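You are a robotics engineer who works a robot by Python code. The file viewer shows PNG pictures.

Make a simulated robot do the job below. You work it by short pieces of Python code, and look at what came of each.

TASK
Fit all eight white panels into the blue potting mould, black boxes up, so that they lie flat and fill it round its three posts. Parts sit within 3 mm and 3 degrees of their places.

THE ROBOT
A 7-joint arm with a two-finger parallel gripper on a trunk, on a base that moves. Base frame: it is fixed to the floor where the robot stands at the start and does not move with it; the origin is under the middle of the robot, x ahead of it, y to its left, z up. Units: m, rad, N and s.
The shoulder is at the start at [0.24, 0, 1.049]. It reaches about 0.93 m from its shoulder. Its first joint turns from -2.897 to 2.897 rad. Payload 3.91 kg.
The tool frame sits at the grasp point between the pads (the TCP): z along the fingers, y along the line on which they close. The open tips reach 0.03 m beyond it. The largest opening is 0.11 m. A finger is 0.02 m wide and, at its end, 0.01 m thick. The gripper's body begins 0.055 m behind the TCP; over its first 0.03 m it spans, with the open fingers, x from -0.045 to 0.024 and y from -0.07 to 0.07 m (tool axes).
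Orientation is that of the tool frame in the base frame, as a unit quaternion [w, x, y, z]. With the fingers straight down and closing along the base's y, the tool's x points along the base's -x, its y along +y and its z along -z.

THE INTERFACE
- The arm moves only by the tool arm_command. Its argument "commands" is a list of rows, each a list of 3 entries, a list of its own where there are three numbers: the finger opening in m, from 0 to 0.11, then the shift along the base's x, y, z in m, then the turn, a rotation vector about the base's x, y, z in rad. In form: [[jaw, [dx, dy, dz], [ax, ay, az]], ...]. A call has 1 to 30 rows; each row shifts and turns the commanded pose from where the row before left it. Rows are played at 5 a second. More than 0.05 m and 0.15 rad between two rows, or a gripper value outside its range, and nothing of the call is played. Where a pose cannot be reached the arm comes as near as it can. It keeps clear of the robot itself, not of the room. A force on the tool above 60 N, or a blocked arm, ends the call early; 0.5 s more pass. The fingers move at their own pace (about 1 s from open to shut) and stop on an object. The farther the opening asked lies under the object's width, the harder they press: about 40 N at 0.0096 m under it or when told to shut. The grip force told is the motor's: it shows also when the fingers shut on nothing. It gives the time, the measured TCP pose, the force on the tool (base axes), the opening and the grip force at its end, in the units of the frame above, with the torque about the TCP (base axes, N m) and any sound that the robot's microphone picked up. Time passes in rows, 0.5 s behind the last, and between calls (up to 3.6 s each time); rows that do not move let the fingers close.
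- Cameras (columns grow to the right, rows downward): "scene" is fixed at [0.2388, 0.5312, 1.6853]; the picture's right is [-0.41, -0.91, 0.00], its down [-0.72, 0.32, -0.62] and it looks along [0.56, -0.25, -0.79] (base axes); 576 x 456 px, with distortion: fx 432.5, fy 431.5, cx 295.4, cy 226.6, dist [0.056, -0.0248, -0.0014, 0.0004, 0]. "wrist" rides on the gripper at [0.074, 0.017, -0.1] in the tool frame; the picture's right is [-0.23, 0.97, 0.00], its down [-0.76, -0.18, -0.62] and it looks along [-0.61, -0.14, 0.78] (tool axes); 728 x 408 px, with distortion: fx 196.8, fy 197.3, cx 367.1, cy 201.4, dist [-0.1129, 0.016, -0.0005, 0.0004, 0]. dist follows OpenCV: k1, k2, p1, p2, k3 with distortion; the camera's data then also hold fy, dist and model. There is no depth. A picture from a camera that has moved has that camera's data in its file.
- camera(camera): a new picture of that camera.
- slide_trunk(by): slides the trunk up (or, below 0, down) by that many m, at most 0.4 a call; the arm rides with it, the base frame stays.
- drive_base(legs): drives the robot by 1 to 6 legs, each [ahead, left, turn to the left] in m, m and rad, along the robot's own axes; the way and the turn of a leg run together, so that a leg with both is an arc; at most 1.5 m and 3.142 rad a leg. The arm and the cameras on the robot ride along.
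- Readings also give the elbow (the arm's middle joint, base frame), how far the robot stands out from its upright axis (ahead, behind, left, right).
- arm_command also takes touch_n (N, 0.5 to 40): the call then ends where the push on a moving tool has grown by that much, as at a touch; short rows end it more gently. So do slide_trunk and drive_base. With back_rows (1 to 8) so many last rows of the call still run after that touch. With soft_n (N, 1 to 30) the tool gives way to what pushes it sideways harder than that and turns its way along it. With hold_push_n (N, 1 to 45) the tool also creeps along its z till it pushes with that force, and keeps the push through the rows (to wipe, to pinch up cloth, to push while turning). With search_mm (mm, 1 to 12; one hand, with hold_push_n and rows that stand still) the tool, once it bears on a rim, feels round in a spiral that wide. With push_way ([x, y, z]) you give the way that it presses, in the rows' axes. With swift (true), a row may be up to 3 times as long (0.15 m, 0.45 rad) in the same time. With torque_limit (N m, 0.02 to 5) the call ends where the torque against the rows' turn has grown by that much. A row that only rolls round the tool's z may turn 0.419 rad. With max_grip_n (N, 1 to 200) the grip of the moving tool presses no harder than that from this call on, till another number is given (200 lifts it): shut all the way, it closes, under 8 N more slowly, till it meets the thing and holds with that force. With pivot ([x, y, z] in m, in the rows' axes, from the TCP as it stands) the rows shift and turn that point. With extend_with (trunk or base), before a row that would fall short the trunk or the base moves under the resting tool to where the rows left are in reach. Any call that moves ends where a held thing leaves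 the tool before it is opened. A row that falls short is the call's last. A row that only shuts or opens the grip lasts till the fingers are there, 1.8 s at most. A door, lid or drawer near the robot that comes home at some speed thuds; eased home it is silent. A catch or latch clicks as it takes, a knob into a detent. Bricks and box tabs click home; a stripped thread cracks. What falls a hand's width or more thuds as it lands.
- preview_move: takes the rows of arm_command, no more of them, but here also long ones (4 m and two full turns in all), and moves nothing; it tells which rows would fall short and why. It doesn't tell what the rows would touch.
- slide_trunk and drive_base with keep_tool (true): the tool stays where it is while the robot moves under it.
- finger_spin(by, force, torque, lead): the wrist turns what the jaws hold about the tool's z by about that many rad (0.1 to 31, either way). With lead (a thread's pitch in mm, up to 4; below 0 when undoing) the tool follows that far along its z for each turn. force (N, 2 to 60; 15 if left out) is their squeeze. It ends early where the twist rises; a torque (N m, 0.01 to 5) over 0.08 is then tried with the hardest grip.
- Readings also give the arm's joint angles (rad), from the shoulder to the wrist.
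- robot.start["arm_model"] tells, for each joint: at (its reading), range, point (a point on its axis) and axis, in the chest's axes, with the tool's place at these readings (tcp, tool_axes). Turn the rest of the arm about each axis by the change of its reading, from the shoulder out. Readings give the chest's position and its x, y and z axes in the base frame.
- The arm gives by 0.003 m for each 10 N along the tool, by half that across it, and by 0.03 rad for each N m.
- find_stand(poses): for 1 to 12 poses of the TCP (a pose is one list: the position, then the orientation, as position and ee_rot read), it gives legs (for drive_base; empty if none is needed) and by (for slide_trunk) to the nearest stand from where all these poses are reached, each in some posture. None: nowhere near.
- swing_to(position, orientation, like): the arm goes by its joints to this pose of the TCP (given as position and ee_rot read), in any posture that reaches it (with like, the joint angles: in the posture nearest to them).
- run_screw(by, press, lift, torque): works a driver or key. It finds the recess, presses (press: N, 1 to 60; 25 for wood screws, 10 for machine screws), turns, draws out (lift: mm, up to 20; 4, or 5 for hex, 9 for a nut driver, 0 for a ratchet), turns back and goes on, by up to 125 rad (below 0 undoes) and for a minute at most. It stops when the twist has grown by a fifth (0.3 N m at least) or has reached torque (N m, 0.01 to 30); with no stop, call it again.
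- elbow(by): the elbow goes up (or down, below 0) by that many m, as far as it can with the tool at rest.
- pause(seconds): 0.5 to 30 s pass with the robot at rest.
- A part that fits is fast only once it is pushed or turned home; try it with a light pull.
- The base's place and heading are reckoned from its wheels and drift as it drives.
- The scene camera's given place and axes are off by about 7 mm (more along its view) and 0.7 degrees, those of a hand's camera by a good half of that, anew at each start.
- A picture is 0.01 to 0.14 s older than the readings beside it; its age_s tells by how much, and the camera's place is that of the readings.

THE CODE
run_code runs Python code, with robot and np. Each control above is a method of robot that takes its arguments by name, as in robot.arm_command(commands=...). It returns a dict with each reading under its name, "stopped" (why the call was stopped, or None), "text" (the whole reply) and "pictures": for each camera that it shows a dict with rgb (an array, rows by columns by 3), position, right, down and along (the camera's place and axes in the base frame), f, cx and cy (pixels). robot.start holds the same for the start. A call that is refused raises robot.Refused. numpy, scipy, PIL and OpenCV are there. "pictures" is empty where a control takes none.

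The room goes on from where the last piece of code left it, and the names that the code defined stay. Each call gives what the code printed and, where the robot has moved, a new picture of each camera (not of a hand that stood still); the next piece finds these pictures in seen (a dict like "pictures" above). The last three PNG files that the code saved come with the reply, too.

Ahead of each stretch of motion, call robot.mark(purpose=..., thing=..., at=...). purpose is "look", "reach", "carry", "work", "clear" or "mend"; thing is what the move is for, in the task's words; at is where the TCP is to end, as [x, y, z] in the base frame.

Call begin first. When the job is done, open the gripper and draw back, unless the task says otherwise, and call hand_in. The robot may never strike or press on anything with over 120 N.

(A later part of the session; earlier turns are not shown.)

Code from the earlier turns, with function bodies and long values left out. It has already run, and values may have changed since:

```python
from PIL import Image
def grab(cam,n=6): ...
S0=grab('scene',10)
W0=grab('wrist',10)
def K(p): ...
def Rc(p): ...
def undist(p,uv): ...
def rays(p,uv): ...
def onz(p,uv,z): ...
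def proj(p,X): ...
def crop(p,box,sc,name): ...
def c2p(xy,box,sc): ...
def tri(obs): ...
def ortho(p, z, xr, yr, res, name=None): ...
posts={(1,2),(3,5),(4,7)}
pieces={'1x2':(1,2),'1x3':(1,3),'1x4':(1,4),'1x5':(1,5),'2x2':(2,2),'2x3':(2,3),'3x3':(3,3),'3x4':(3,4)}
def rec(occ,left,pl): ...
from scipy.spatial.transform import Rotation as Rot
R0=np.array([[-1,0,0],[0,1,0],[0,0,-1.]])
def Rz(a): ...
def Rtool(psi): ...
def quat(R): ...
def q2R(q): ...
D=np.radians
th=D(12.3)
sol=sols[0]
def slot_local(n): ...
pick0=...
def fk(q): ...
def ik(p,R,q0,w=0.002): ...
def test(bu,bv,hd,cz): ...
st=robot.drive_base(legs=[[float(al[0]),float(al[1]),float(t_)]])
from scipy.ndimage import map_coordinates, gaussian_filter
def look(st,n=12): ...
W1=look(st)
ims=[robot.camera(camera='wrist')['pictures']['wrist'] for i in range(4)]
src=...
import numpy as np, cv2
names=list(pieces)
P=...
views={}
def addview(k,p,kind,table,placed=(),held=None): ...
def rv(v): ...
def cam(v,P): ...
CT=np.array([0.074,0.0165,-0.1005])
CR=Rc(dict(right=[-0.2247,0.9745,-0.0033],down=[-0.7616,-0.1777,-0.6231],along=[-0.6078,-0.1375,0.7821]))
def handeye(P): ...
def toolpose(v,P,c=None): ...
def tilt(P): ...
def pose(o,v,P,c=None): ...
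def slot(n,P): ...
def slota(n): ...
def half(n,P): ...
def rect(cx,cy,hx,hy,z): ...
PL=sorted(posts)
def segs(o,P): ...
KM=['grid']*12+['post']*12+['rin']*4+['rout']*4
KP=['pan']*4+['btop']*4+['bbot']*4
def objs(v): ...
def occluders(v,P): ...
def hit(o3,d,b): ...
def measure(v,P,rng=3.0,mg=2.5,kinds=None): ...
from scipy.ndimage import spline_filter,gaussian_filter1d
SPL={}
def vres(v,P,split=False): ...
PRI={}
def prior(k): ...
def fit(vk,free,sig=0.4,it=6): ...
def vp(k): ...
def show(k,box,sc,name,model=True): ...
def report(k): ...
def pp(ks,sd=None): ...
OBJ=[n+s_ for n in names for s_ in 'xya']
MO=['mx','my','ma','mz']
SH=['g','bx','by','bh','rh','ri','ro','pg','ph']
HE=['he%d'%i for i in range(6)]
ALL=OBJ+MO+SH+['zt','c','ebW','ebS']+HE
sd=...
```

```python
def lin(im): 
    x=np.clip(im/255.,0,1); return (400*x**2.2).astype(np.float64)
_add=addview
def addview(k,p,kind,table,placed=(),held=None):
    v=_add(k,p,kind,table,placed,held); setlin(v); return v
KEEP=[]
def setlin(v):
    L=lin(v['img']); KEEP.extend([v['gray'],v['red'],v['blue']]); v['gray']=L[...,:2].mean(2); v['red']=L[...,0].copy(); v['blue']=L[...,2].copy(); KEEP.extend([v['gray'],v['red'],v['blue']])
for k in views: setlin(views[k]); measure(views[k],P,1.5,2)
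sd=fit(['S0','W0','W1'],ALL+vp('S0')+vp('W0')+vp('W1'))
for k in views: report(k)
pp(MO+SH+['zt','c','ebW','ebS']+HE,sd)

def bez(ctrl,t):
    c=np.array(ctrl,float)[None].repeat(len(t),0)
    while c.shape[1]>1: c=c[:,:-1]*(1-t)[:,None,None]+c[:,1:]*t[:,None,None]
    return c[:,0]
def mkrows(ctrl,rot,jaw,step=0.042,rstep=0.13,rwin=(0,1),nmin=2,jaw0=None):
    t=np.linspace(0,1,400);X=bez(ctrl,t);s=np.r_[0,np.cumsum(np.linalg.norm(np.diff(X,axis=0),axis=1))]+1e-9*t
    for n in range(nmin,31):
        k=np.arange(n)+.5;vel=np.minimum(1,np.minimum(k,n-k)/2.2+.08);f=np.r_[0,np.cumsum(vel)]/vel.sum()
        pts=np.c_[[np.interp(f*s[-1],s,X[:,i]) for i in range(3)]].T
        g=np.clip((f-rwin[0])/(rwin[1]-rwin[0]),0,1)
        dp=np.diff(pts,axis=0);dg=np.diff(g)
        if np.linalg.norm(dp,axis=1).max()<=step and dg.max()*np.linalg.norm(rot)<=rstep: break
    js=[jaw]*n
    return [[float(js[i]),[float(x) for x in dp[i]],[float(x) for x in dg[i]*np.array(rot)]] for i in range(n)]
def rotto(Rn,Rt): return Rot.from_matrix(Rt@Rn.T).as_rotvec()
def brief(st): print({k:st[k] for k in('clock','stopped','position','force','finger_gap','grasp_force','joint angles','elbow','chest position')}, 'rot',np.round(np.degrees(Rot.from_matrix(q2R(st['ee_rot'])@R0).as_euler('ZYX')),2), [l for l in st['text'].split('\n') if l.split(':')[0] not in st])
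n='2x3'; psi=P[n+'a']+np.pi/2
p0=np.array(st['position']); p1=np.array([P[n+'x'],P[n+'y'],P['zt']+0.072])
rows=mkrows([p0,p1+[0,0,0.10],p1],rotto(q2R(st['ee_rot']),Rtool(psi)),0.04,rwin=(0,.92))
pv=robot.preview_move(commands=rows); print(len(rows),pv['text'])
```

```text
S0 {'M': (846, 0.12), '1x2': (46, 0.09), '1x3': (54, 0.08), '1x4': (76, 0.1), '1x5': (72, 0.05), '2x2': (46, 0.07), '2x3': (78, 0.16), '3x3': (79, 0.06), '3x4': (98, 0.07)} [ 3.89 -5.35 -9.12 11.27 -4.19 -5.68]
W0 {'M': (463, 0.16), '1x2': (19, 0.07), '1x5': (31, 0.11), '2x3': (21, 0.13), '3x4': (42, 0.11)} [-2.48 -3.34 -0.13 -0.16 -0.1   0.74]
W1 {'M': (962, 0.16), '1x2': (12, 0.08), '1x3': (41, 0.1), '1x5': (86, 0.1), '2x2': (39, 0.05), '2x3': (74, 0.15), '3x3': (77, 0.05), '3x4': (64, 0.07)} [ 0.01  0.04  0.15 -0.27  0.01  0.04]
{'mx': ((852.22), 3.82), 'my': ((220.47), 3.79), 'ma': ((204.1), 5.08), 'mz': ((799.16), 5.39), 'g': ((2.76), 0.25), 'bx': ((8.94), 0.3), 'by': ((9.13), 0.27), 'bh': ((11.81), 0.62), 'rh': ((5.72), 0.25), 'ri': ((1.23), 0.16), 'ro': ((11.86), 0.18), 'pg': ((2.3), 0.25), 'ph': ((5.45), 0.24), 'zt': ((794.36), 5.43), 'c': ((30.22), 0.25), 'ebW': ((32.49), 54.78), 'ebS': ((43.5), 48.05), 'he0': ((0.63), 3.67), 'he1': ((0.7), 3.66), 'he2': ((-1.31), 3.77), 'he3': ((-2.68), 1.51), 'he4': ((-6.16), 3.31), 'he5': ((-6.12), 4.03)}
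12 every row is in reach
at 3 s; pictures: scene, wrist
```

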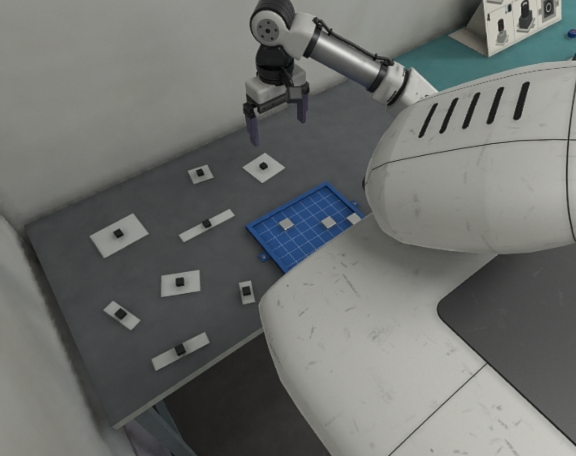

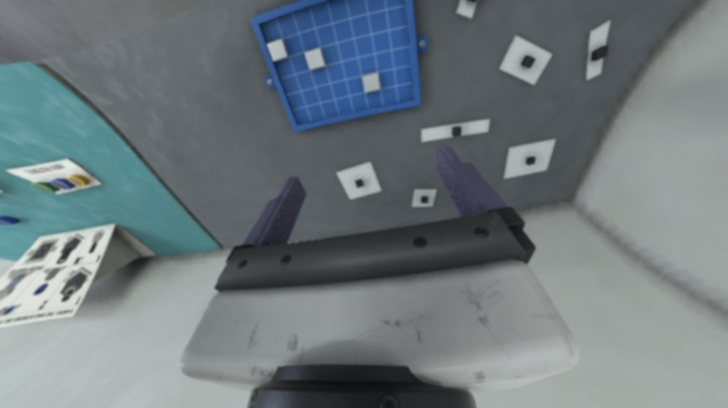

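```python
def mark(purpose,thing,at): robot.mark(purpose=purpose,thing=thing,at=[round(float(x),4) for x in at])
mark('reach','white panel (2x3 cells), by its black box',p1-[0,0,0.04])
st=robot.arm_command(commands=rows); brief(st); print(p1,np.degrees(psi))
CMD=[p1.copy(),Rtool(psi)]
table=list(names);placed=[]
v=addview('W2',look(st),'wrist',table)
show('W2',(0,0,728,260),2,'a.png')
```

```text
{'clock': 5.3, 'stopped': None, 'position': [0.8338, 0.5683, 0.8662], 'force': [-0.3, -0.5, 0.2], 'finger_gap': 0.0403, 'grasp_force': 0.1, 'joint angles': [0.567, 1.641, -1.553, 2.005, 1.644, -1.555, 0.34], 'elbow': [0.8352, 0.2045, 1.0758], 'chest position': [0.3866, 0.2676, 1.0487]} rot [7.603e+01 2.000e-02 1.600e-01] []
[0.83509596 0.56749184 0.86636062] 75.89204066975293
at 5 s; pictures: scene, wrist, a.png
```

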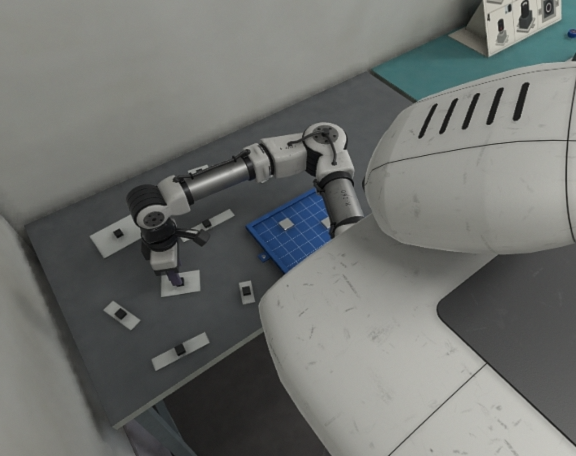

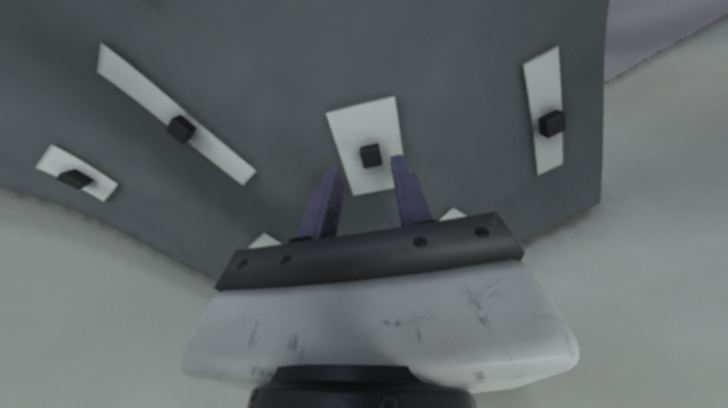

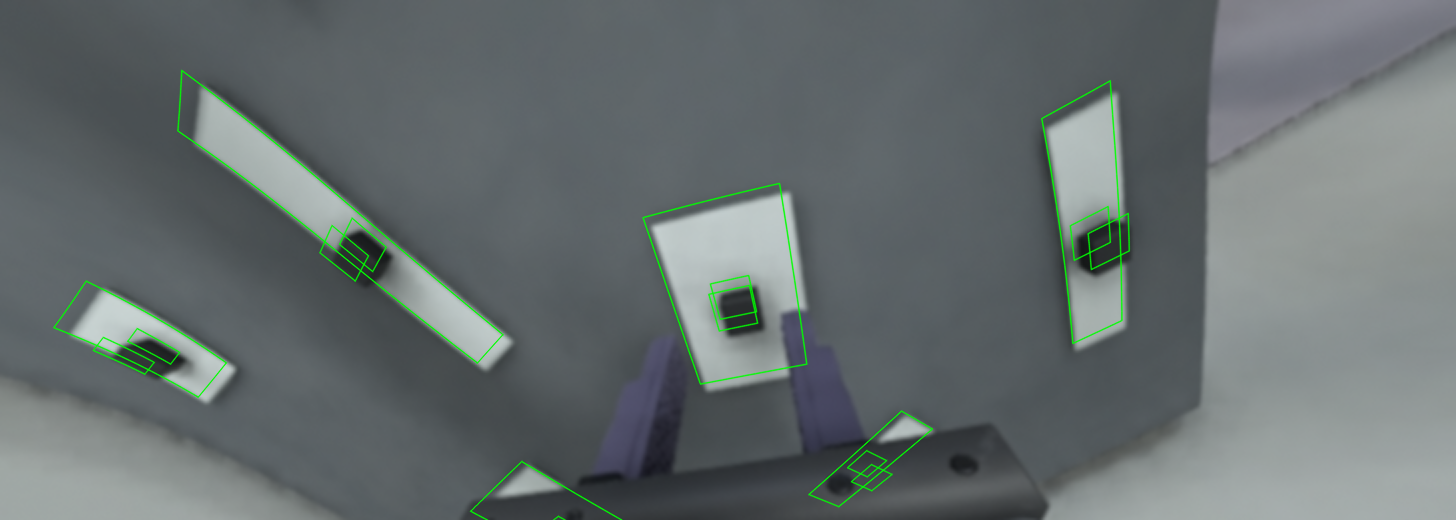

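```python
def lock(k,extra=[],big=8):
    for i in range(6): PRI['%s_%d'%(k,i)]=(0,.01)
    for rng,kinds in((big,['pan','post']),(4,['pan','post']),(2,None),(1.5,None)):
        measure(views[k],P,rng,2.5,kinds); fit([k],vp(k)+extra,it=4)
    for i in range(6): del PRI['%s_%d'%(k,i)]
    report(k)
def allvp(): return [x for k in views for x in vp(k)]
lock('W2')
sd=fit(list(views),ALL+allvp())
for k in views: report(k)
pp(MO+SH+['zt','c','ebW','ebS']+HE,sd)
def fingers(k,box,sc,name):
    v=views[k];c=cam(v,P);t,R=toolpose(v,P);x0,y0,x1,y1=box
    im=np.ascontiguousarray(np.clip(cv2.resize(v['img'][y0:y1,x0:x1].astype(np.float32),None,fx=sc,fy=sc,interpolation=cv2.INTER_CUBIC)*1.9,0,255).astype(np.uint8))
    f=lambda uv:np.round(((uv-[x0,y0]+.5)*sc-.5)*16).astype(np.int32)
    g=v['st']['finger_gap']/2
    for s_ in(-1,1):
        for L in ([[.01,g,-.02],[.01,g,.03],[-.01,g,.03],[-.01,g,-.02]],[[.01,g,.03],[.01,g+.01,.03],[.01,g+.01,0]]):
            X=(np.array(L)*[1,s_,1])@R.T+t; cv2.polylines(im,[f(proj(c,X))],False,(0,255,0),1,cv2.LINE_AA,4)
    Image.fromarray(im).save(name)
fingers('W2',(290,130,450,240),9,'a.png'); fingers('W1',(240,130,510,250),5,'b.png')
for k in('W0','W1','W2'):
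    v=views[k]; print(np.round(v['position']-q2R(v['st']['ee_rot'])@CT-v['st']['position'],4), np.round(v['position']-Rc(v)@CR.T@CT,4))
```

```text
W2 {'1x4': (154, 0.57), '1x5': (167, 0.24), '2x2': (40, 0.15), '2x3': (164, 0.31), '3x4': (5, 0.03)} [ 1.67 -4.85 -0.6  -1.    0.46 -1.28]
S0 {'M': (846, 0.12), '1x2': (46, 0.09), '1x3': (54, 0.07), '1x4': (76, 0.08), '1x5': (72, 0.06), '2x2': (46, 0.08), '2x3': (78, 0.14), '3x3': (79, 0.06), '3x4': (98, 0.07)} [-0.08 -5.1  -9.09 11.92 -3.86 -5.17]
W0 {'M': (463, 0.16), '1x2': (19, 0.15), '1x5': (31, 0.08), '2x3': (21, 0.16), '3x4': (42, 0.09)} [-2.23 -3.35 -0.15 -0.3   0.26  1.03]
W1 {'M': (962, 0.16), '1x2': (12, 0.06), '1x3': (41, 0.14), '1x5': (86, 0.07), '2x2': (39, 0.05), '2x3': (74, 0.25), '3x3': (77, 0.05), '3x4': (64, 0.07)} [-0.01  0.12  0.24  0.01  0.23  0.26]
W2 {'1x4': (154, 0.18), '1x5': (167, 0.07), '2x2': (40, 0.06), '2x3': (164, 0.06), '3x4': (5, 0.19)} [ 0.03 -0.09 -0.07  0.5  -0.29 -0.23]
{'mx': ((847.16), 1.22), 'my': ((222.12), 1.38), 'ma': ((204.26), 5.01), 'mz': ((800.2), 3.86), 'g': ((1.99), 0.1), 'bx': ((8.79), 0.12), 'by': ((8.63), 0.13), 'bh': ((12.07), 0.31), 'rh': ((5.68), 0.24), 'ri': ((1.27), 0.16), 'ro': ((11.88), 0.15), 'pg': ((1.84), 0.19), 'ph': ((5.53), 0.24), 'zt': ((795.32), 3.85), 'c': ((30.14), 0.08), 'ebW': ((-85.73), 33.8), 'ebS': ((-74.75), 25.25), 'he0': ((1.8), 1.3), 'he1': ((-3.43), 2.43), 'he2': ((-4.59), 2.99), 'he3': ((-3.51), 1.21), 'he4': ((-5.95), 3.2), 'he5': ((-5.82), 3.94)}
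[0.0009 0.0001 0.0011] [ 0.6563 -0.1183  1.1141]
[ 0.0003 -0.0014  0.0002] [0.9162 0.2702 1.1134]
[ 0.0002  0.0007 -0.0011] [0.8343 0.5688 0.8651]
at 5 s; pictures: a.png, b.png
```

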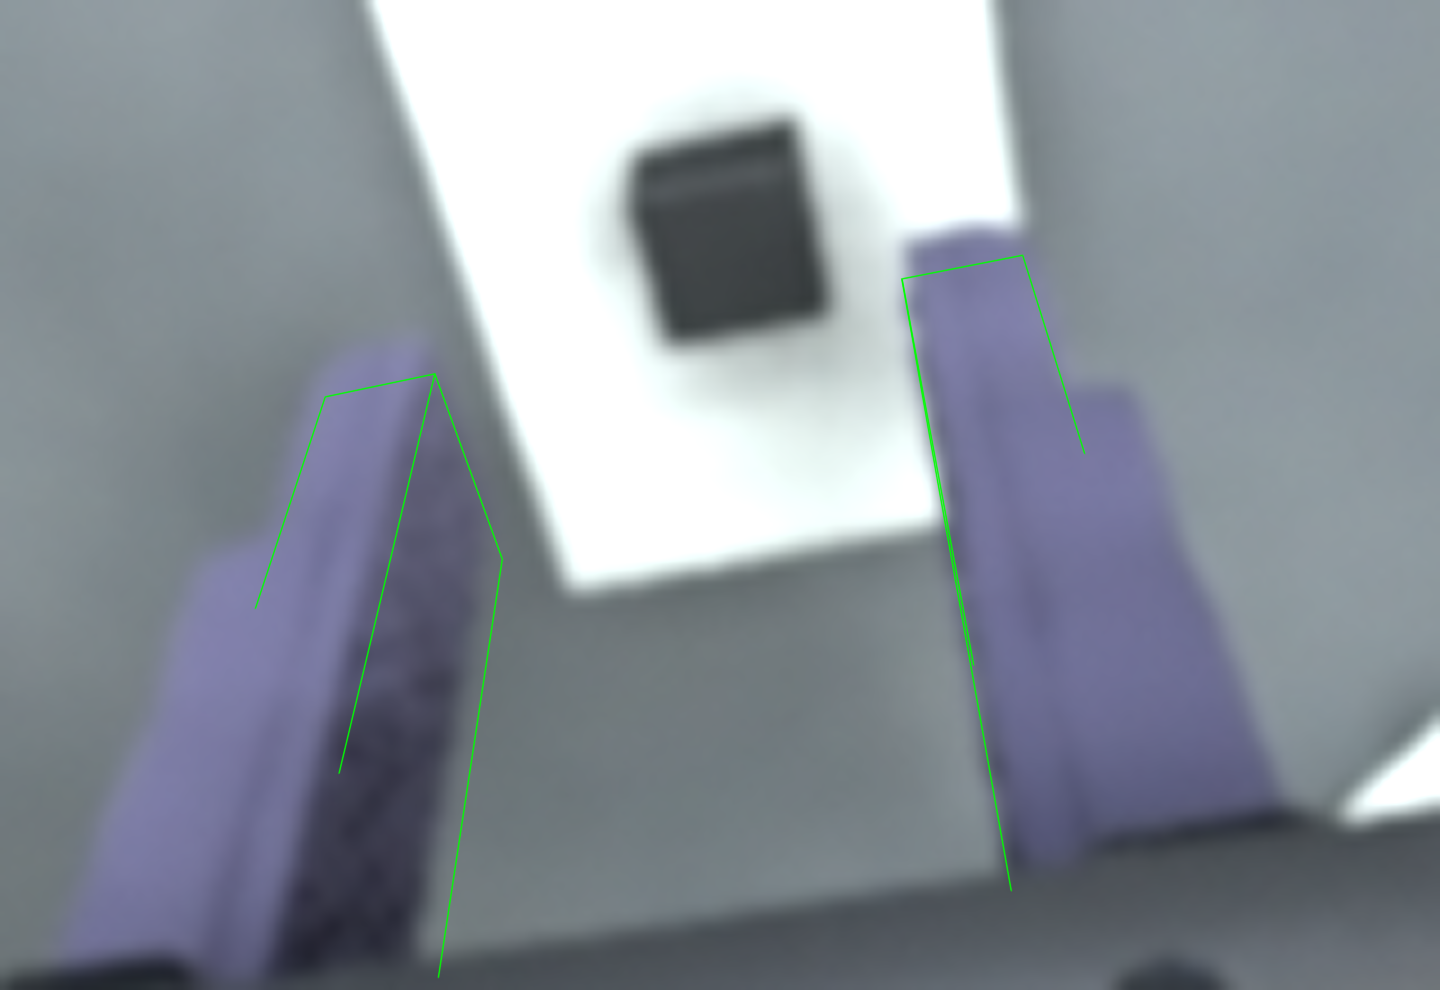

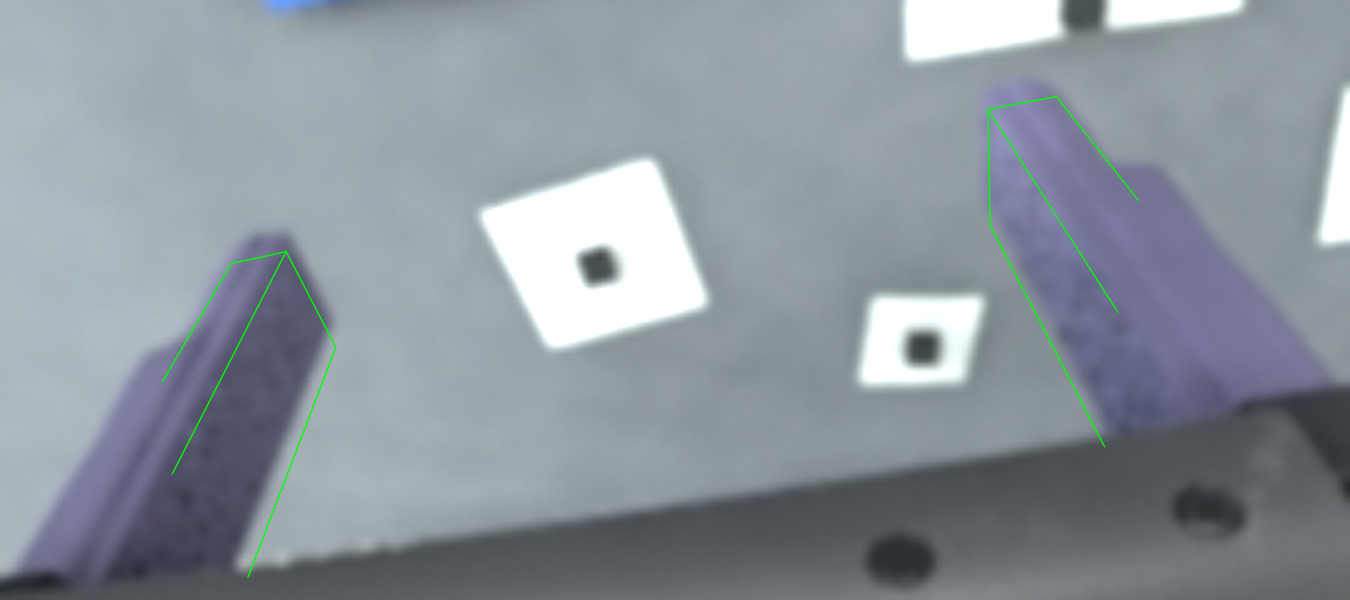

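```python
TIP=[((.01,-.02015,.03),c2p((427,336),(290,130),9),1),((-.01,-.02015,.03),c2p((487,515),(290,130),9),.4),((.01,.02015,.03),c2p((905,238),(290,130),9),1),
     ((.01,-.0551,.03),c2p((290,230),(240,130),5),1),((-.01,-.0551,.03),c2p((336,320),(240,130),5),.7),((.01,.0551,.03),c2p((983,87),(240,130),5),1),((-.01,.0551,.03),c2p((985,198),(240,130),5),.4)]
def tipres(P):
    t,R=handeye(P);c=dict(W1,position=t,right=R[:,0],down=R[:,1],along=R[:,2])
    return np.concatenate([(proj(c,X)[0]-uv)*w for X,uv,w in TIP])
views['TIP']=dict(key='TIP',kind='tip',m={})
_vres=vres
def vres(v,P,split=False): return tipres(P) if v['kind']=='tip' else _vres(v,P,split)
def allvp(): return [x for k in views if k!='TIP' for x in vp(k)]
_prior=prior
def prior(k):
    if k not in PRI and '_' in k and views[k.split('_')[0]]['kind']=='wrist': return (0,0.0007 if int(k[-1])<3 else 0.0015)
    return _prior(k)
for k in views:
    if k!='TIP': measure(views[k],P,1.5,2.5)
sd=fit(list(views),ALL+allvp())
for k in views:
    if k!='TIP': report(k)
print(np.round(tipres(P),2)); pp(MO+SH+['zt','c','ebW','ebS']+HE,sd); print(handeye(P)[0])
def rel(k,o):
    v=views[k];t,R=toolpose(v,P);a,Rb=pose(o,v,P)
    print('tool',np.round(t,4),np.round(np.degrees(Rot.from_matrix(R@R0).as_euler('ZYX')),2),'obj',np.round(a,4),np.round(np.degrees(Rot.from_matrix(Rb).as_euler('ZYX')),2))
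rel('W2','2x3')
show('W2',(0,0,728,260),2,'a.png');fingers('W2',(290,130,450,240),7,'b.png'); show('W2',(490,30,610,190),7,'c.png')
```

```text
S0 {'M': (841, 0.12), '1x2': (32, 0.1), '1x3': (53, 0.07), '1x4': (72, 0.07), '1x5': (75, 0.06), '2x2': (46, 0.07), '2x3': (78, 0.15), '3x3': (79, 0.06), '3x4': (98, 0.07)} [-0.63 -4.53 -3.75 11.97 -3.88 -4.06]
W0 {'M': (515, 0.17), '1x2': (18, 0.14), '1x5': (39, 0.07), '2x3': (21, 0.18), '3x4': (42, 0.09)} [-2.63 -3.85 -0.11 -0.18  0.18  1.36]
W1 {'M': (952, 0.16), '1x2': (12, 0.03), '1x3': (40, 0.12), '1x5': (77, 0.05), '2x2': (39, 0.06), '2x3': (74, 0.25), '3x3': (80, 0.06), '3x4': (81, 0.07)} [-0.25  0.55  0.58  0.05  0.29  0.35]
W2 {'1x3': (8, 0.07), '1x4': (156, 0.19), '1x5': (167, 0.06), '2x2': (40, 0.06), '2x3': (192, 0.07), '3x4': (26, 0.21)} [ 0.28 -0.47 -0.35  0.06 -0.39 -0.16]
[ 1.11 -0.26  0.72  0.21 -0.7   0.1  -0.2  -0.14  0.25  0.79 -0.    0.05
  0.04  0.44]
{'mx': ((848.8), 0.77), 'my': ((222.49), 0.7), 'ma': ((205.36), 2.4), 'mz': ((802.9), 1.18), 'g': ((1.98), 0.1), 'bx': ((8.8), 0.12), 'by': ((8.67), 0.13), 'bh': ((12.05), 0.31), 'rh': ((5.69), 0.24), 'ri': ((1.28), 0.16), 'ro': ((11.93), 0.15), 'pg': ((1.77), 0.19), 'ph': ((5.5), 0.23), 'zt': ((798.08), 1.16), 'c': ((30.23), 0.08), 'ebW': ((-91.33), 32.63), 'ebS': ((-77.57), 24.89), 'he0': ((1.74), 0.29), 'he1': ((0.26), 0.26), 'he2': ((-6.22), 0.56), 'he3': ((-3.38), 1.17), 'he4': ((-5.06), 1.65), 'he5': ((-6.48), 1.94)}
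[ 0.07719244  0.01900868 -0.10553012]
tool [0.8346 0.5683 0.8648] [7.585e+01 5.000e-02 7.000e-02] obj [0.8312 0.5699 0.7981] [-14.1   0.    0. ]
at 5 s; pictures: a.png, b.png, c.png
```

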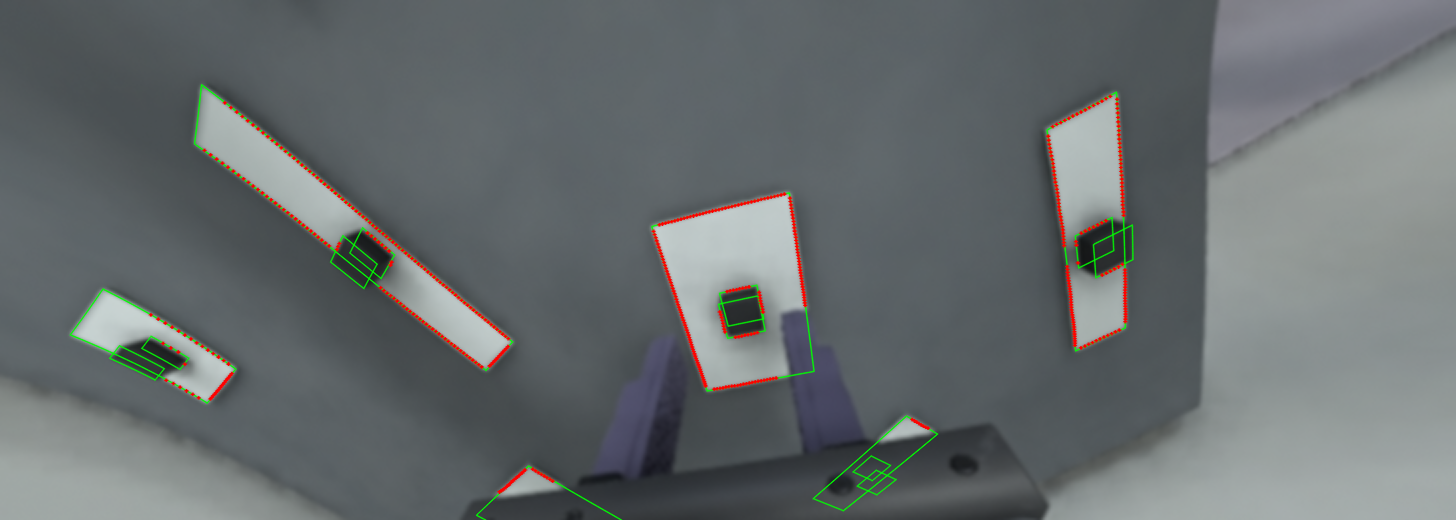

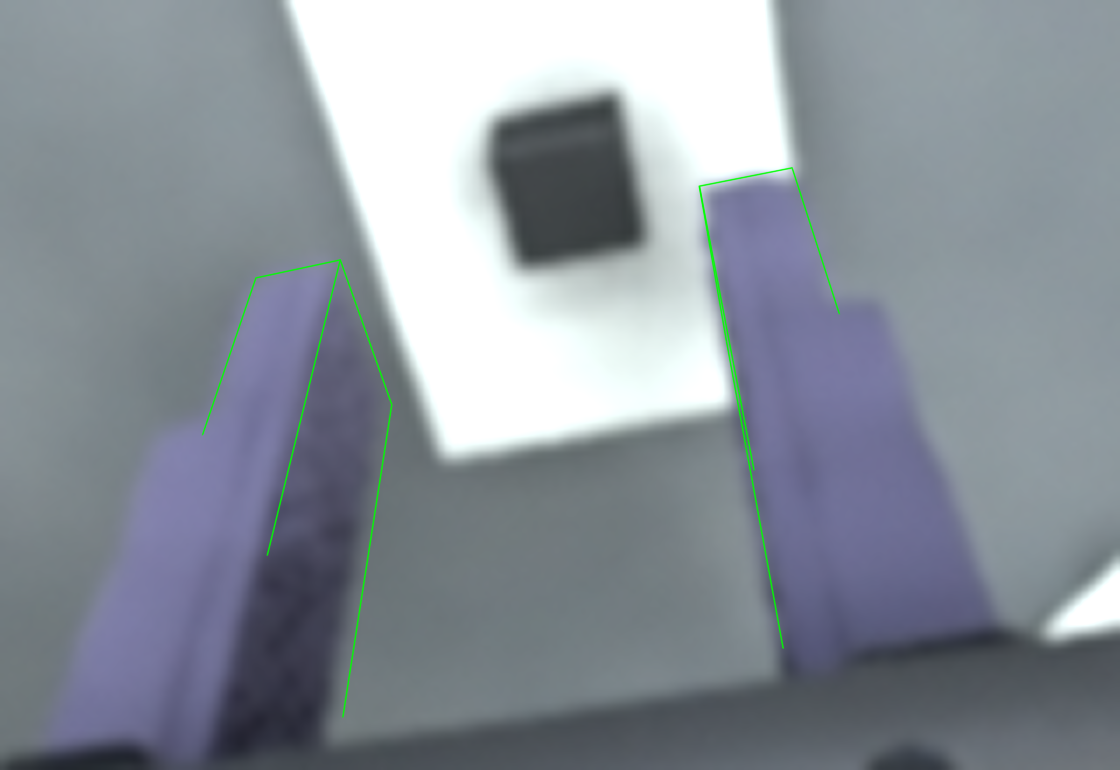

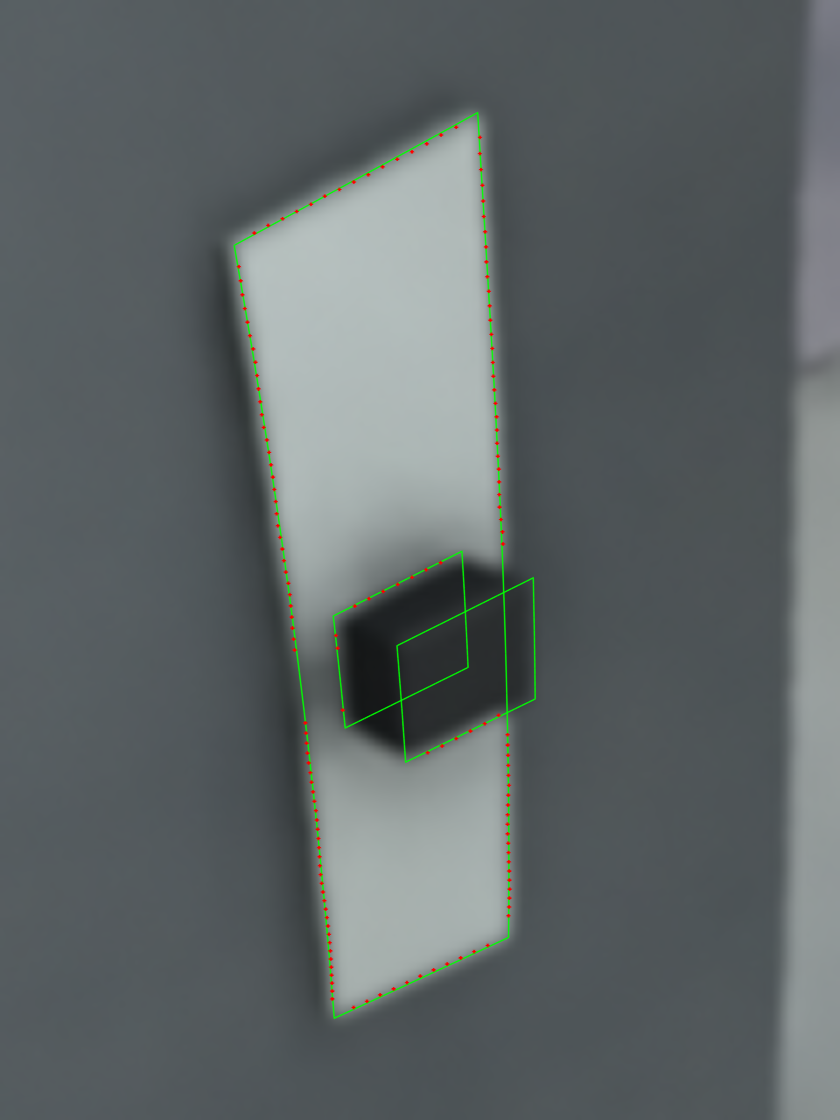

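```python
def Z(j,n=1): return [[float(j),[0,0,0],[0,0,0]] for _ in range(n)]
def run(rows,**kw):
    global st
    st=robot.arm_command(commands=rows,**kw); brief(st); return st
t,R=toolpose(views['W2'],P); a,Rb=pose('2x3',views['W2'],P)
g=a+[0,0,0.033]
rows=mkrows([t,g+[0,0,0.02],g],rotto(R,Rtool(P['2x3a']+np.pi/2)),0.04,step=0.014)
mark('reach','white panel (2x3 cells), by its black box',g)
run(rows); print(g)
v=addview('W3',look(st),'wrist',table); lock('W3',big=4)
sd=fit(list(views),ALL+allvp()); report('W3'); pp(MO+SH+['zt','c','ebW','ebS']+HE,sd); rel('W2','2x3');rel('W3','2x3')
show('W3',(280,80,460,240),6,'a.png')
```

```text
{'clock': 6.5, 'stopped': None, 'position': [0.8325, 0.5696, 0.8326], 'force': [-0.6, -0.2, 2.4], 'finger_gap': 0.0403, 'grasp_force': 0.0, 'joint angles': [0.56, 1.618, -1.621, 2.011, 1.593, -1.504, 0.354], 'elbow': [0.8358, 0.206, 1.0609], 'chest position': [0.3859, 0.269, 1.0449]} rot [ 7.594e+01 -7.000e-02  9.000e-02] []
[0.83120651 0.56991229 0.83107765]
W3 {'1x4': (174, 0.18), '1x5': (150, 0.1), '2x2': (19, 0.05), '2x3': (167, 0.07)} [ 1.05 -0.32 -1.78 -0.46  0.7  -1.76]
W3 {'1x4': (174, 0.15), '1x5': (150, 0.08), '2x2': (19, 0.05), '2x3': (167, 0.08)} [ 0.59 -0.3  -0.97 -0.47  0.3  -1.08]
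{'mx': ((848.65), 0.75), 'my': ((222.96), 0.63), 'ma': ((206.38), 2.25), 'mz': ((804.04), 0.96), 'g': ((1.91), 0.08), 'bx': ((8.75), 0.09), 'by': ((8.58), 0.09), 'bh': ((12.06), 0.2), 'rh': ((5.66), 0.24), 'ri': ((1.29), 0.16), 'ro': ((11.93), 0.15), 'pg': ((1.76), 0.18), 'ph': ((5.49), 0.23), 'zt': ((799.23), 0.92), 'c': ((30.16), 0.07), 'ebW': ((-92.06), 29.46), 'ebS': ((-83.3), 22.9), 'he0': ((1.65), 0.27), 'he1': ((0.26), 0.24), 'he2': ((-6.37), 0.54), 'he3': ((-3.47), 1.01), 'he4': ((-4.58), 1.53), 'he5': ((-6.73), 1.83)}
tool [0.8342 0.5683 0.8655] [7.588e+01 5.000e-02 5.000e-02] obj [0.8307 0.5698 0.7992] [-14.06   0.     0.  ]
tool [0.8314 0.5701 0.8321] [ 7.582e+01 -5.000e-02 -6.000e-02] obj [0.8307 0.5698 0.7992] [-14.06   0.     0.  ]
at 6 s; pictures: scene, wrist, a.png
```

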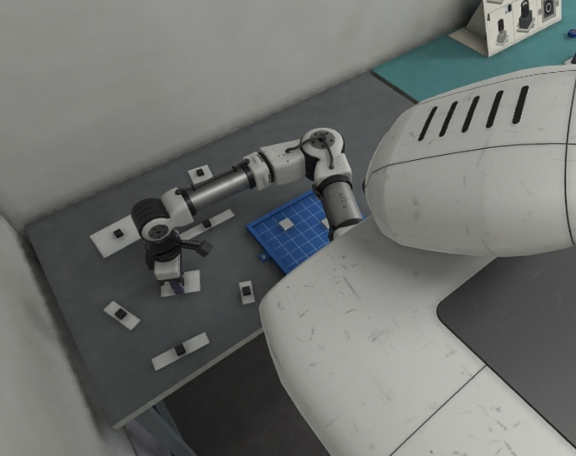

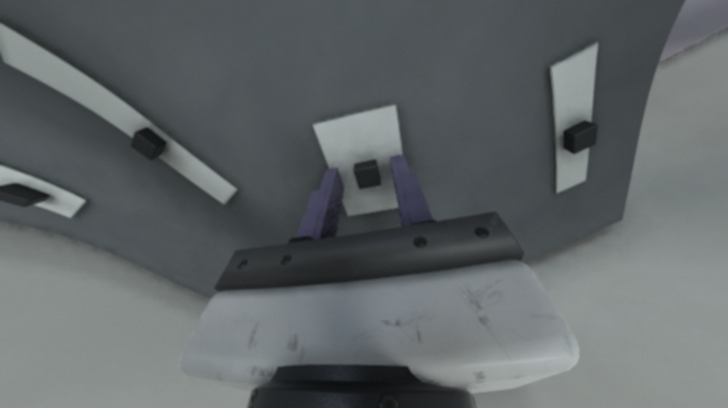

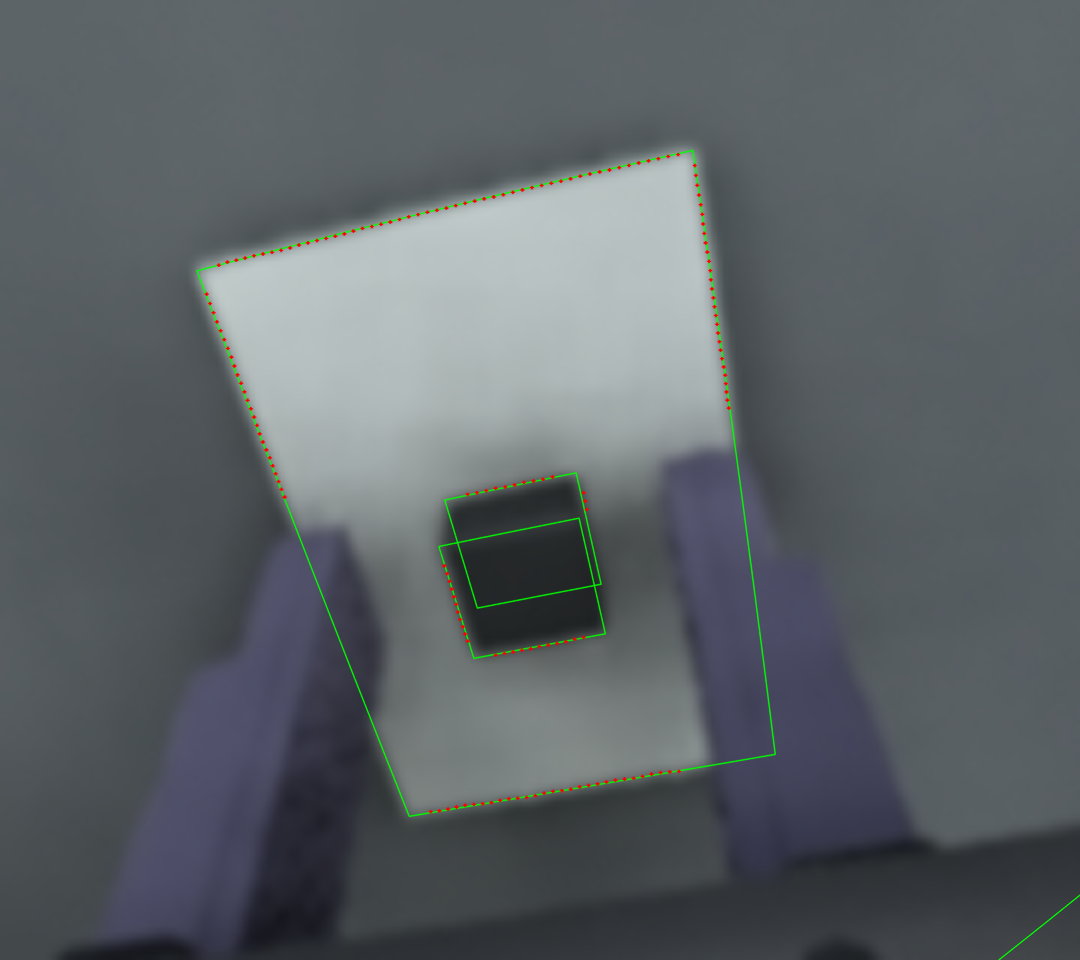

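```python
run(Z(0.0,2),max_grip_n=25); print(st['text'])
def sethold(n,ang):
    for i,x in enumerate([0,0,-0.033,0,0,ang]): P['%sh%d'%(n,i)]=x
def hp(n): return ['%sh%d'%(n,i) for i in range(6)]
n='2x3'; table.remove(n); sethold(n,-np.pi/2)
v=addview('G',look(st),'wrist',table,placed,n); lock('G',hp(n),big=4); pp(hp(n)); rel('G',n)
show('G',(280,80,460,240),6,'a.png'); del views['G']
```

```text
{'clock': 8.0, 'stopped': None, 'position': [0.8325, 0.5697, 0.8327], 'force': [0.8, 0.7, 0.4], 'finger_gap': 0.017, 'grasp_force': 23.8, 'joint angles': [0.559, 1.616, -1.62, 2.011, 1.592, -1.504, 0.347], 'elbow': [0.8358, 0.206, 1.0609], 'chest position': [0.3861, 0.2691, 1.045]} rot [76.35 -0.14  0.18] []
clock: 8.0
position: [0.8325, 0.5697, 0.8327]
ee_rot: [0.0, -0.618, 0.786, 0.002]
force: [0.8, 0.7, 0.4]
mean force: [0.28, -0.05, 0.26]
ft_torque: [0.0, 0.05, -0.01]
finger_gap: 0.017
grasp_force: 23.8
joint angles: [0.559, 1.616, -1.62, 2.011, 1.592, -1.504, 0.347]
elbow: [0.8358, 0.206, 1.0609]
joints allow a turn about the tool's z of: [2.618, -3.316]
trunk travel left (down, up): [-0.564, 0.119]
robot x, y, heading: [0.2484, 0.2371, 0.233]
stands out: [0.703, 0.34, 0.34, 0.34]
chest position: [0.3861, 0.2691, 1.045]
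chest axes: [[0.9738, 0.2273, 0.0], [-0.2273, 0.9738, 0.0], [0.0, 0.0, 1.0]]
G {'1x4': (174, 0.12), '1x5': (147, 0.08), '2x2': (19, 0.05), '2x3': (141, 0.06)} [ 0.41  1.07 -0.37 -0.92  1.81  0.87]
{'2x3h0': (-0.25), '2x3h1': (-0.84), '2x3h2': (-33.03), '2x3h3': (3.89), '2x3h4': (0.51), '2x3h5': (-1571.53)}
tool [0.8315 0.5702 0.8322] [76.24 -0.   -0.09] obj [0.8323 0.5697 0.7991] [-13.8    0.13  -0.03]
at 8 s; pictures: scene, wrist, a.png
```

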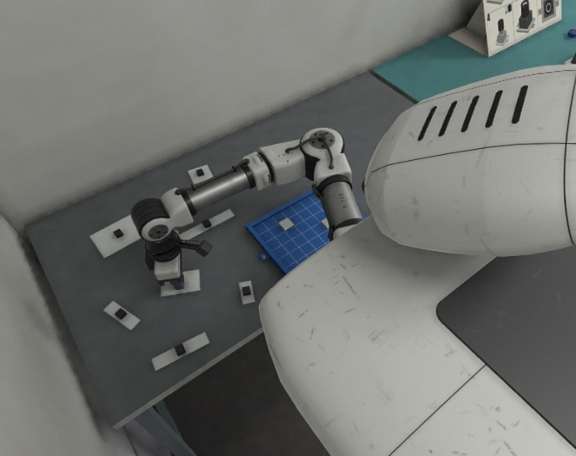

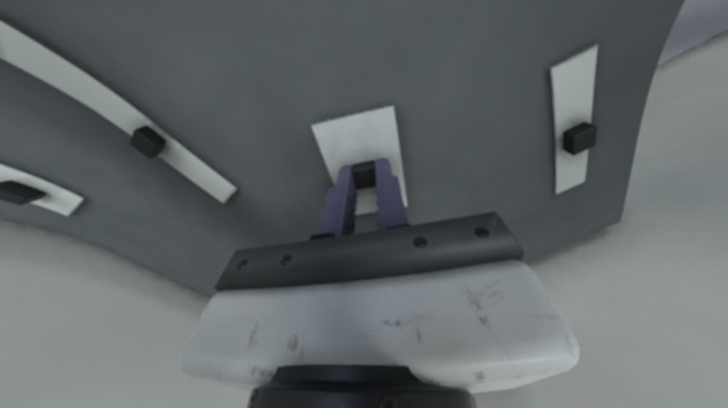

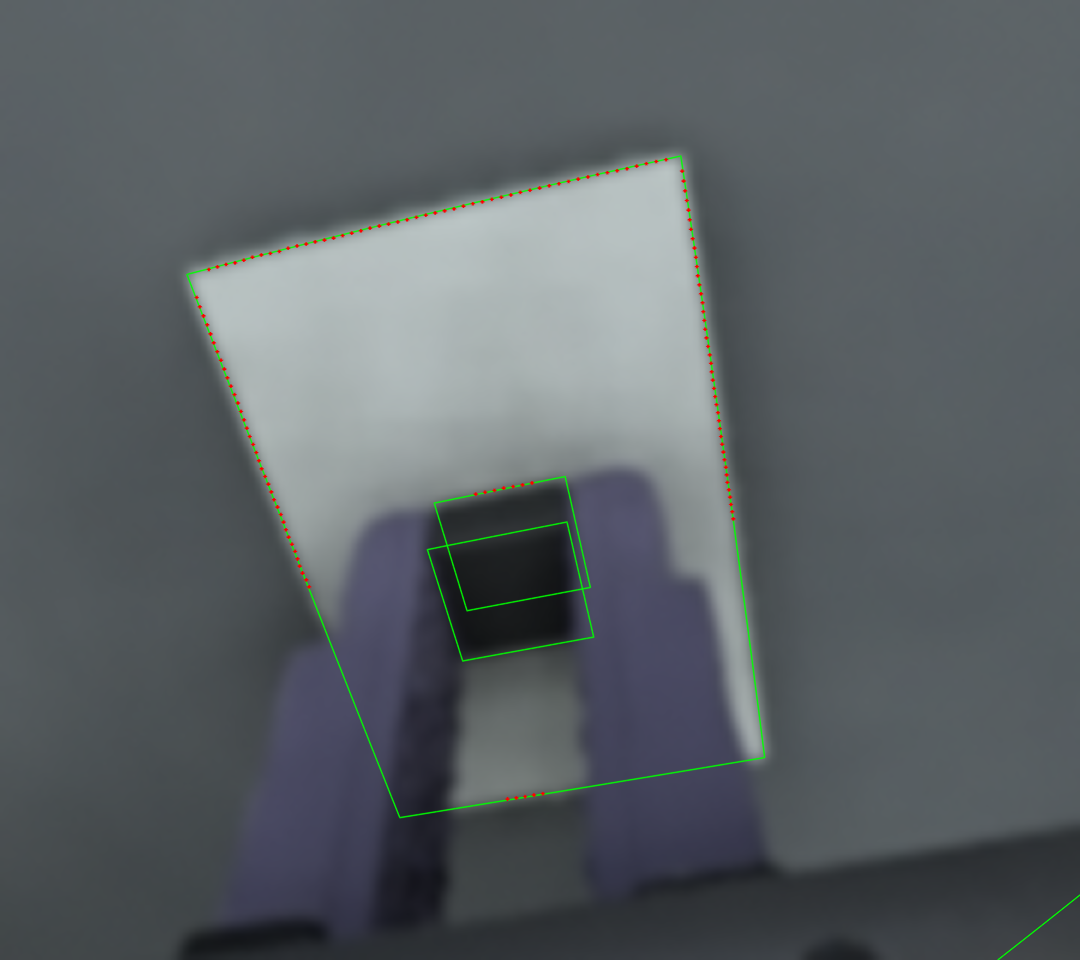

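```python
P['pt']=0.003
def goal(n,h):
    # tool pose that puts the held panel's top h above the mould floor, in its slot
    hh=np.array([P[k] for k in hp(n)]); Rm=tilt(P)@Rz(P['ma']); m=np.array([P['mx'],P['my'],P['mz']])
    ang=np.round(hh[5]/(np.pi/2))*np.pi/2
    assert pieces[n][0]==pieces[n][1] or abs(np.sin(ang-slota(n)))<.01
    Ru=Rm@Rz(ang-hh[5]); return m+Rm@(slot(n,P)+[0,0,h])-Ru@hh[:3],Ru@R0
def nowpose(): return np.array(st['position']),q2R(st['ee_rot'])
def carry(n,t=None,R=None,h=0.017):
    if t is None: t,R=nowpose()
    g,Rg=goal(n,h); d=g-t
    rows=mkrows([t,t+[0,0,0.075],t+[0,0,0.08],g+[0,0,0.06],g+[0,0,0.05],g],rotto(R,Rg),0.0,rwin=(0.07,0.9))
    pv=robot.preview_move(commands=rows)['text']; print(len(rows),pv); assert 'every row is in reach' in pv
    mark('carry','white panel (%s cells) into the blue potting mould'%n,goal(n,P['pt'])[0]); run(rows); print('aim',np.round(g,4))
def inmould(k,n):
    v=views[k];a,Rb=pose(n,v,P);m,Rm=pose('M',v,P);d=Rm.T@(a-m)-slot(n,P);Rr=Rm.T@Rb
    e=Rot.from_matrix(Rr).as_euler('ZYX');ang=np.round(e[0]/(np.pi/2))*np.pi/2;r=Rot.from_matrix(Rr@Rz(-ang)).as_rotvec()
    print(n,'off slot mm',np.round(d*1000,2),'deg',np.round(np.degrees(r),2));return d,r
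carry(n,np.array([0.8315,0.5702,0.8322]),Rtool(D(75.9)))
v=addview('W4',look(st),'wrist',table,placed,n); lock('W4',hp(n),big=6); inmould('W4',n)
show('W4',(130,0,630,260),3,'a.png')
```

```text
13 every row is in reach
{'clock': 11.0, 'stopped': None, 'position': [0.8624, 0.2249, 0.8543], 'force': [0.6, 0.0, -0.1], 'finger_gap': 0.017, 'grasp_force': 23.5, 'joint angles': [1.51, 1.614, -1.56, 2.215, 1.614, -1.552, 0.719], 'elbow': [0.6202, -0.0402, 1.0656], 'chest position': [0.3868, 0.2699, 1.0491]} rot [12.17  0.    0.  ] []
aim [0.8635 0.2269 0.8541]
W4 {'M': (1350, 0.17), '3x4': (21, 0.04), '2x3': (117, 0.06)} [-0.52 -0.93 -1.62  1.11  0.29  3.28]
2x3 off slot mm [-1.28 -1.77 16.85] deg [0.79 0.39 0.53]
at 11 s; pictures: scene, wrist, a.png
```

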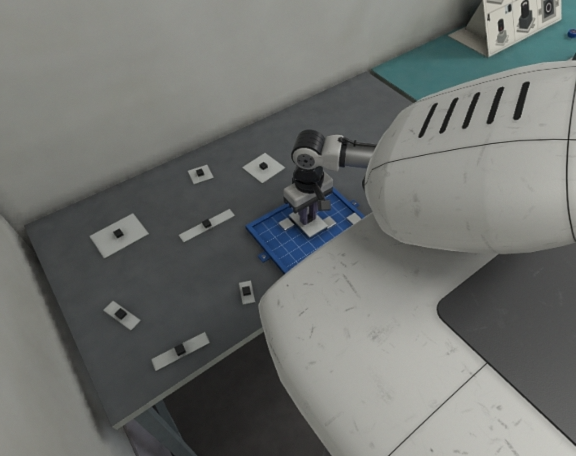

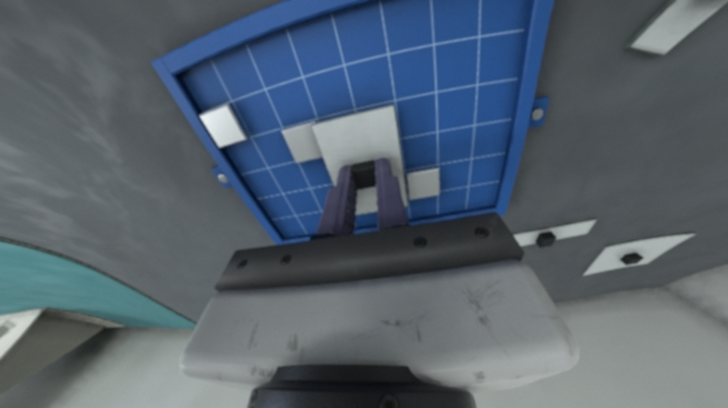

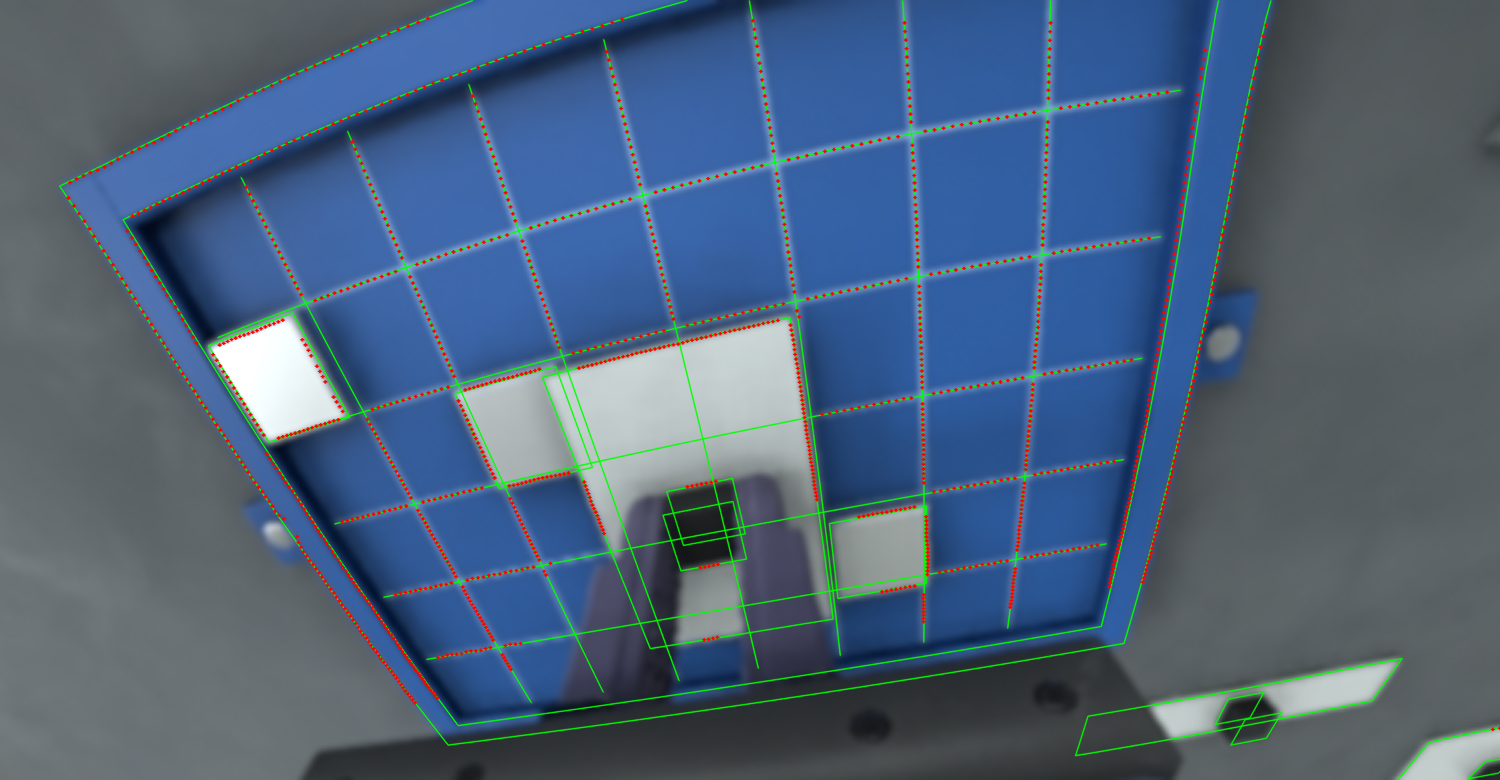

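```python
pp(hp(n))
for m_ in names: PRI[m_+'h3']=(0,0.002); PRI[m_+'h4']=(0,0.004)
PRI[n+'h2']=(-0.033,0.0004)
sd=fit(list(views),ALL+allvp()+hp(n))
for k in views:
    if k!='TIP': report(k)
pp(MO+SH+['zt','c','ebW','ebS']+HE,sd); pp(hp(n),sd); inmould('W4',n); rel('W4',n)
show('W4',(190,70,460,230),5,'a.png',False)
```

```text
{'2x3h0': (-0.48), '2x3h1': (-0.82), '2x3h2': (-32.56), '2x3h3': (12.63), '2x3h4': (4.01), '2x3h5': (-1567.96)}
S0 {'M': (841, 0.12), '1x2': (32, 0.1), '1x3': (53, 0.07), '1x4': (72, 0.07), '1x5': (75, 0.06), '2x2': (46, 0.09), '2x3': (78, 0.15), '3x3': (79, 0.08), '3x4': (98, 0.06)} [ 0.49 -6.17 -4.62 12.64 -4.13 -2.33]
W0 {'M': (515, 0.17), '1x2': (18, 0.15), '1x5': (39, 0.07), '2x3': (21, 0.15), '3x4': (42, 0.09)} [-1.13 -2.23 -0.1  -0.22  0.31  1.1 ]
W1 {'M': (952, 0.16), '1x2': (12, 0.05), '1x3': (40, 0.15), '1x5': (77, 0.06), '2x2': (39, 0.09), '2x3': (74, 0.26), '3x3': (80, 0.07), '3x4': (81, 0.07)} [-0.34  1.17  0.91  0.18 -0.   -0.  ]
W2 {'1x3': (8, 0.1), '1x4': (156, 0.16), '1x5': (167, 0.08), '2x2': (40, 0.08), '2x3': (192, 0.08), '3x4': (26, 0.2)} [-0.08 -0.45  0.89  0.14 -1.07 -0.1 ]
W3 {'1x4': (174, 0.15), '1x5': (150, 0.09), '2x2': (19, 0.05), '2x3': (167, 0.08)} [ 0.68 -0.27 -0.43 -0.53 -0.03 -1.66]
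W4 {'M': (1350, 0.16), '3x4': (21, 0.04), '2x3': (117, 0.07)} [-0.24 -0.39 -1.14  0.74  0.35  2.13]
{'mx': ((848.92), 0.55), 'my': ((223.36), 0.49), 'ma': ((206.35), 1.91), 'mz': ((804.48), 0.59), 'g': ((1.92), 0.07), 'bx': ((8.74), 0.09), 'by': ((8.57), 0.09), 'bh': ((12.06), 0.18), 'rh': ((5.8), 0.14), 'ri': ((1.08), 0.09), 'ro': ((11.83), 0.1), 'pg': ((1.66), 0.12), 'ph': ((5.6), 0.11), 'zt': ((799.76), 0.58), 'c': ((30.14), 0.05), 'ebW': ((-89.01), 27.86), 'ebS': ((-83.82), 22.04), 'he0': ((1.49), 0.24), 'he1': ((0.18), 0.21), 'he2': ((-6.2), 0.38), 'he3': ((-3.68), 0.85), 'he4': ((-3.51), 1.3), 'he5': ((-7.42), 1.58)}
{'2x3h0': ((-0.37), 0.25), '2x3h1': ((-0.82), 0.2), '2x3h2': ((-32.9), 0.34), '2x3h3': ((0.13), 1.98), '2x3h4': ((0.37), 3.28), '2x3h5': ((-1568.71), 2.95)}
2x3 off slot mm [-1.16 -1.76 16.55] deg [0.05 0.18 0.42]
tool [0.8632 0.2254 0.8539] [12.13  0.16  0.05] obj [0.8629 0.2245 0.821 ] [-7.775e+01  5.000e-02 -1.800e-01]
at 11 s; pictures: a.png
```

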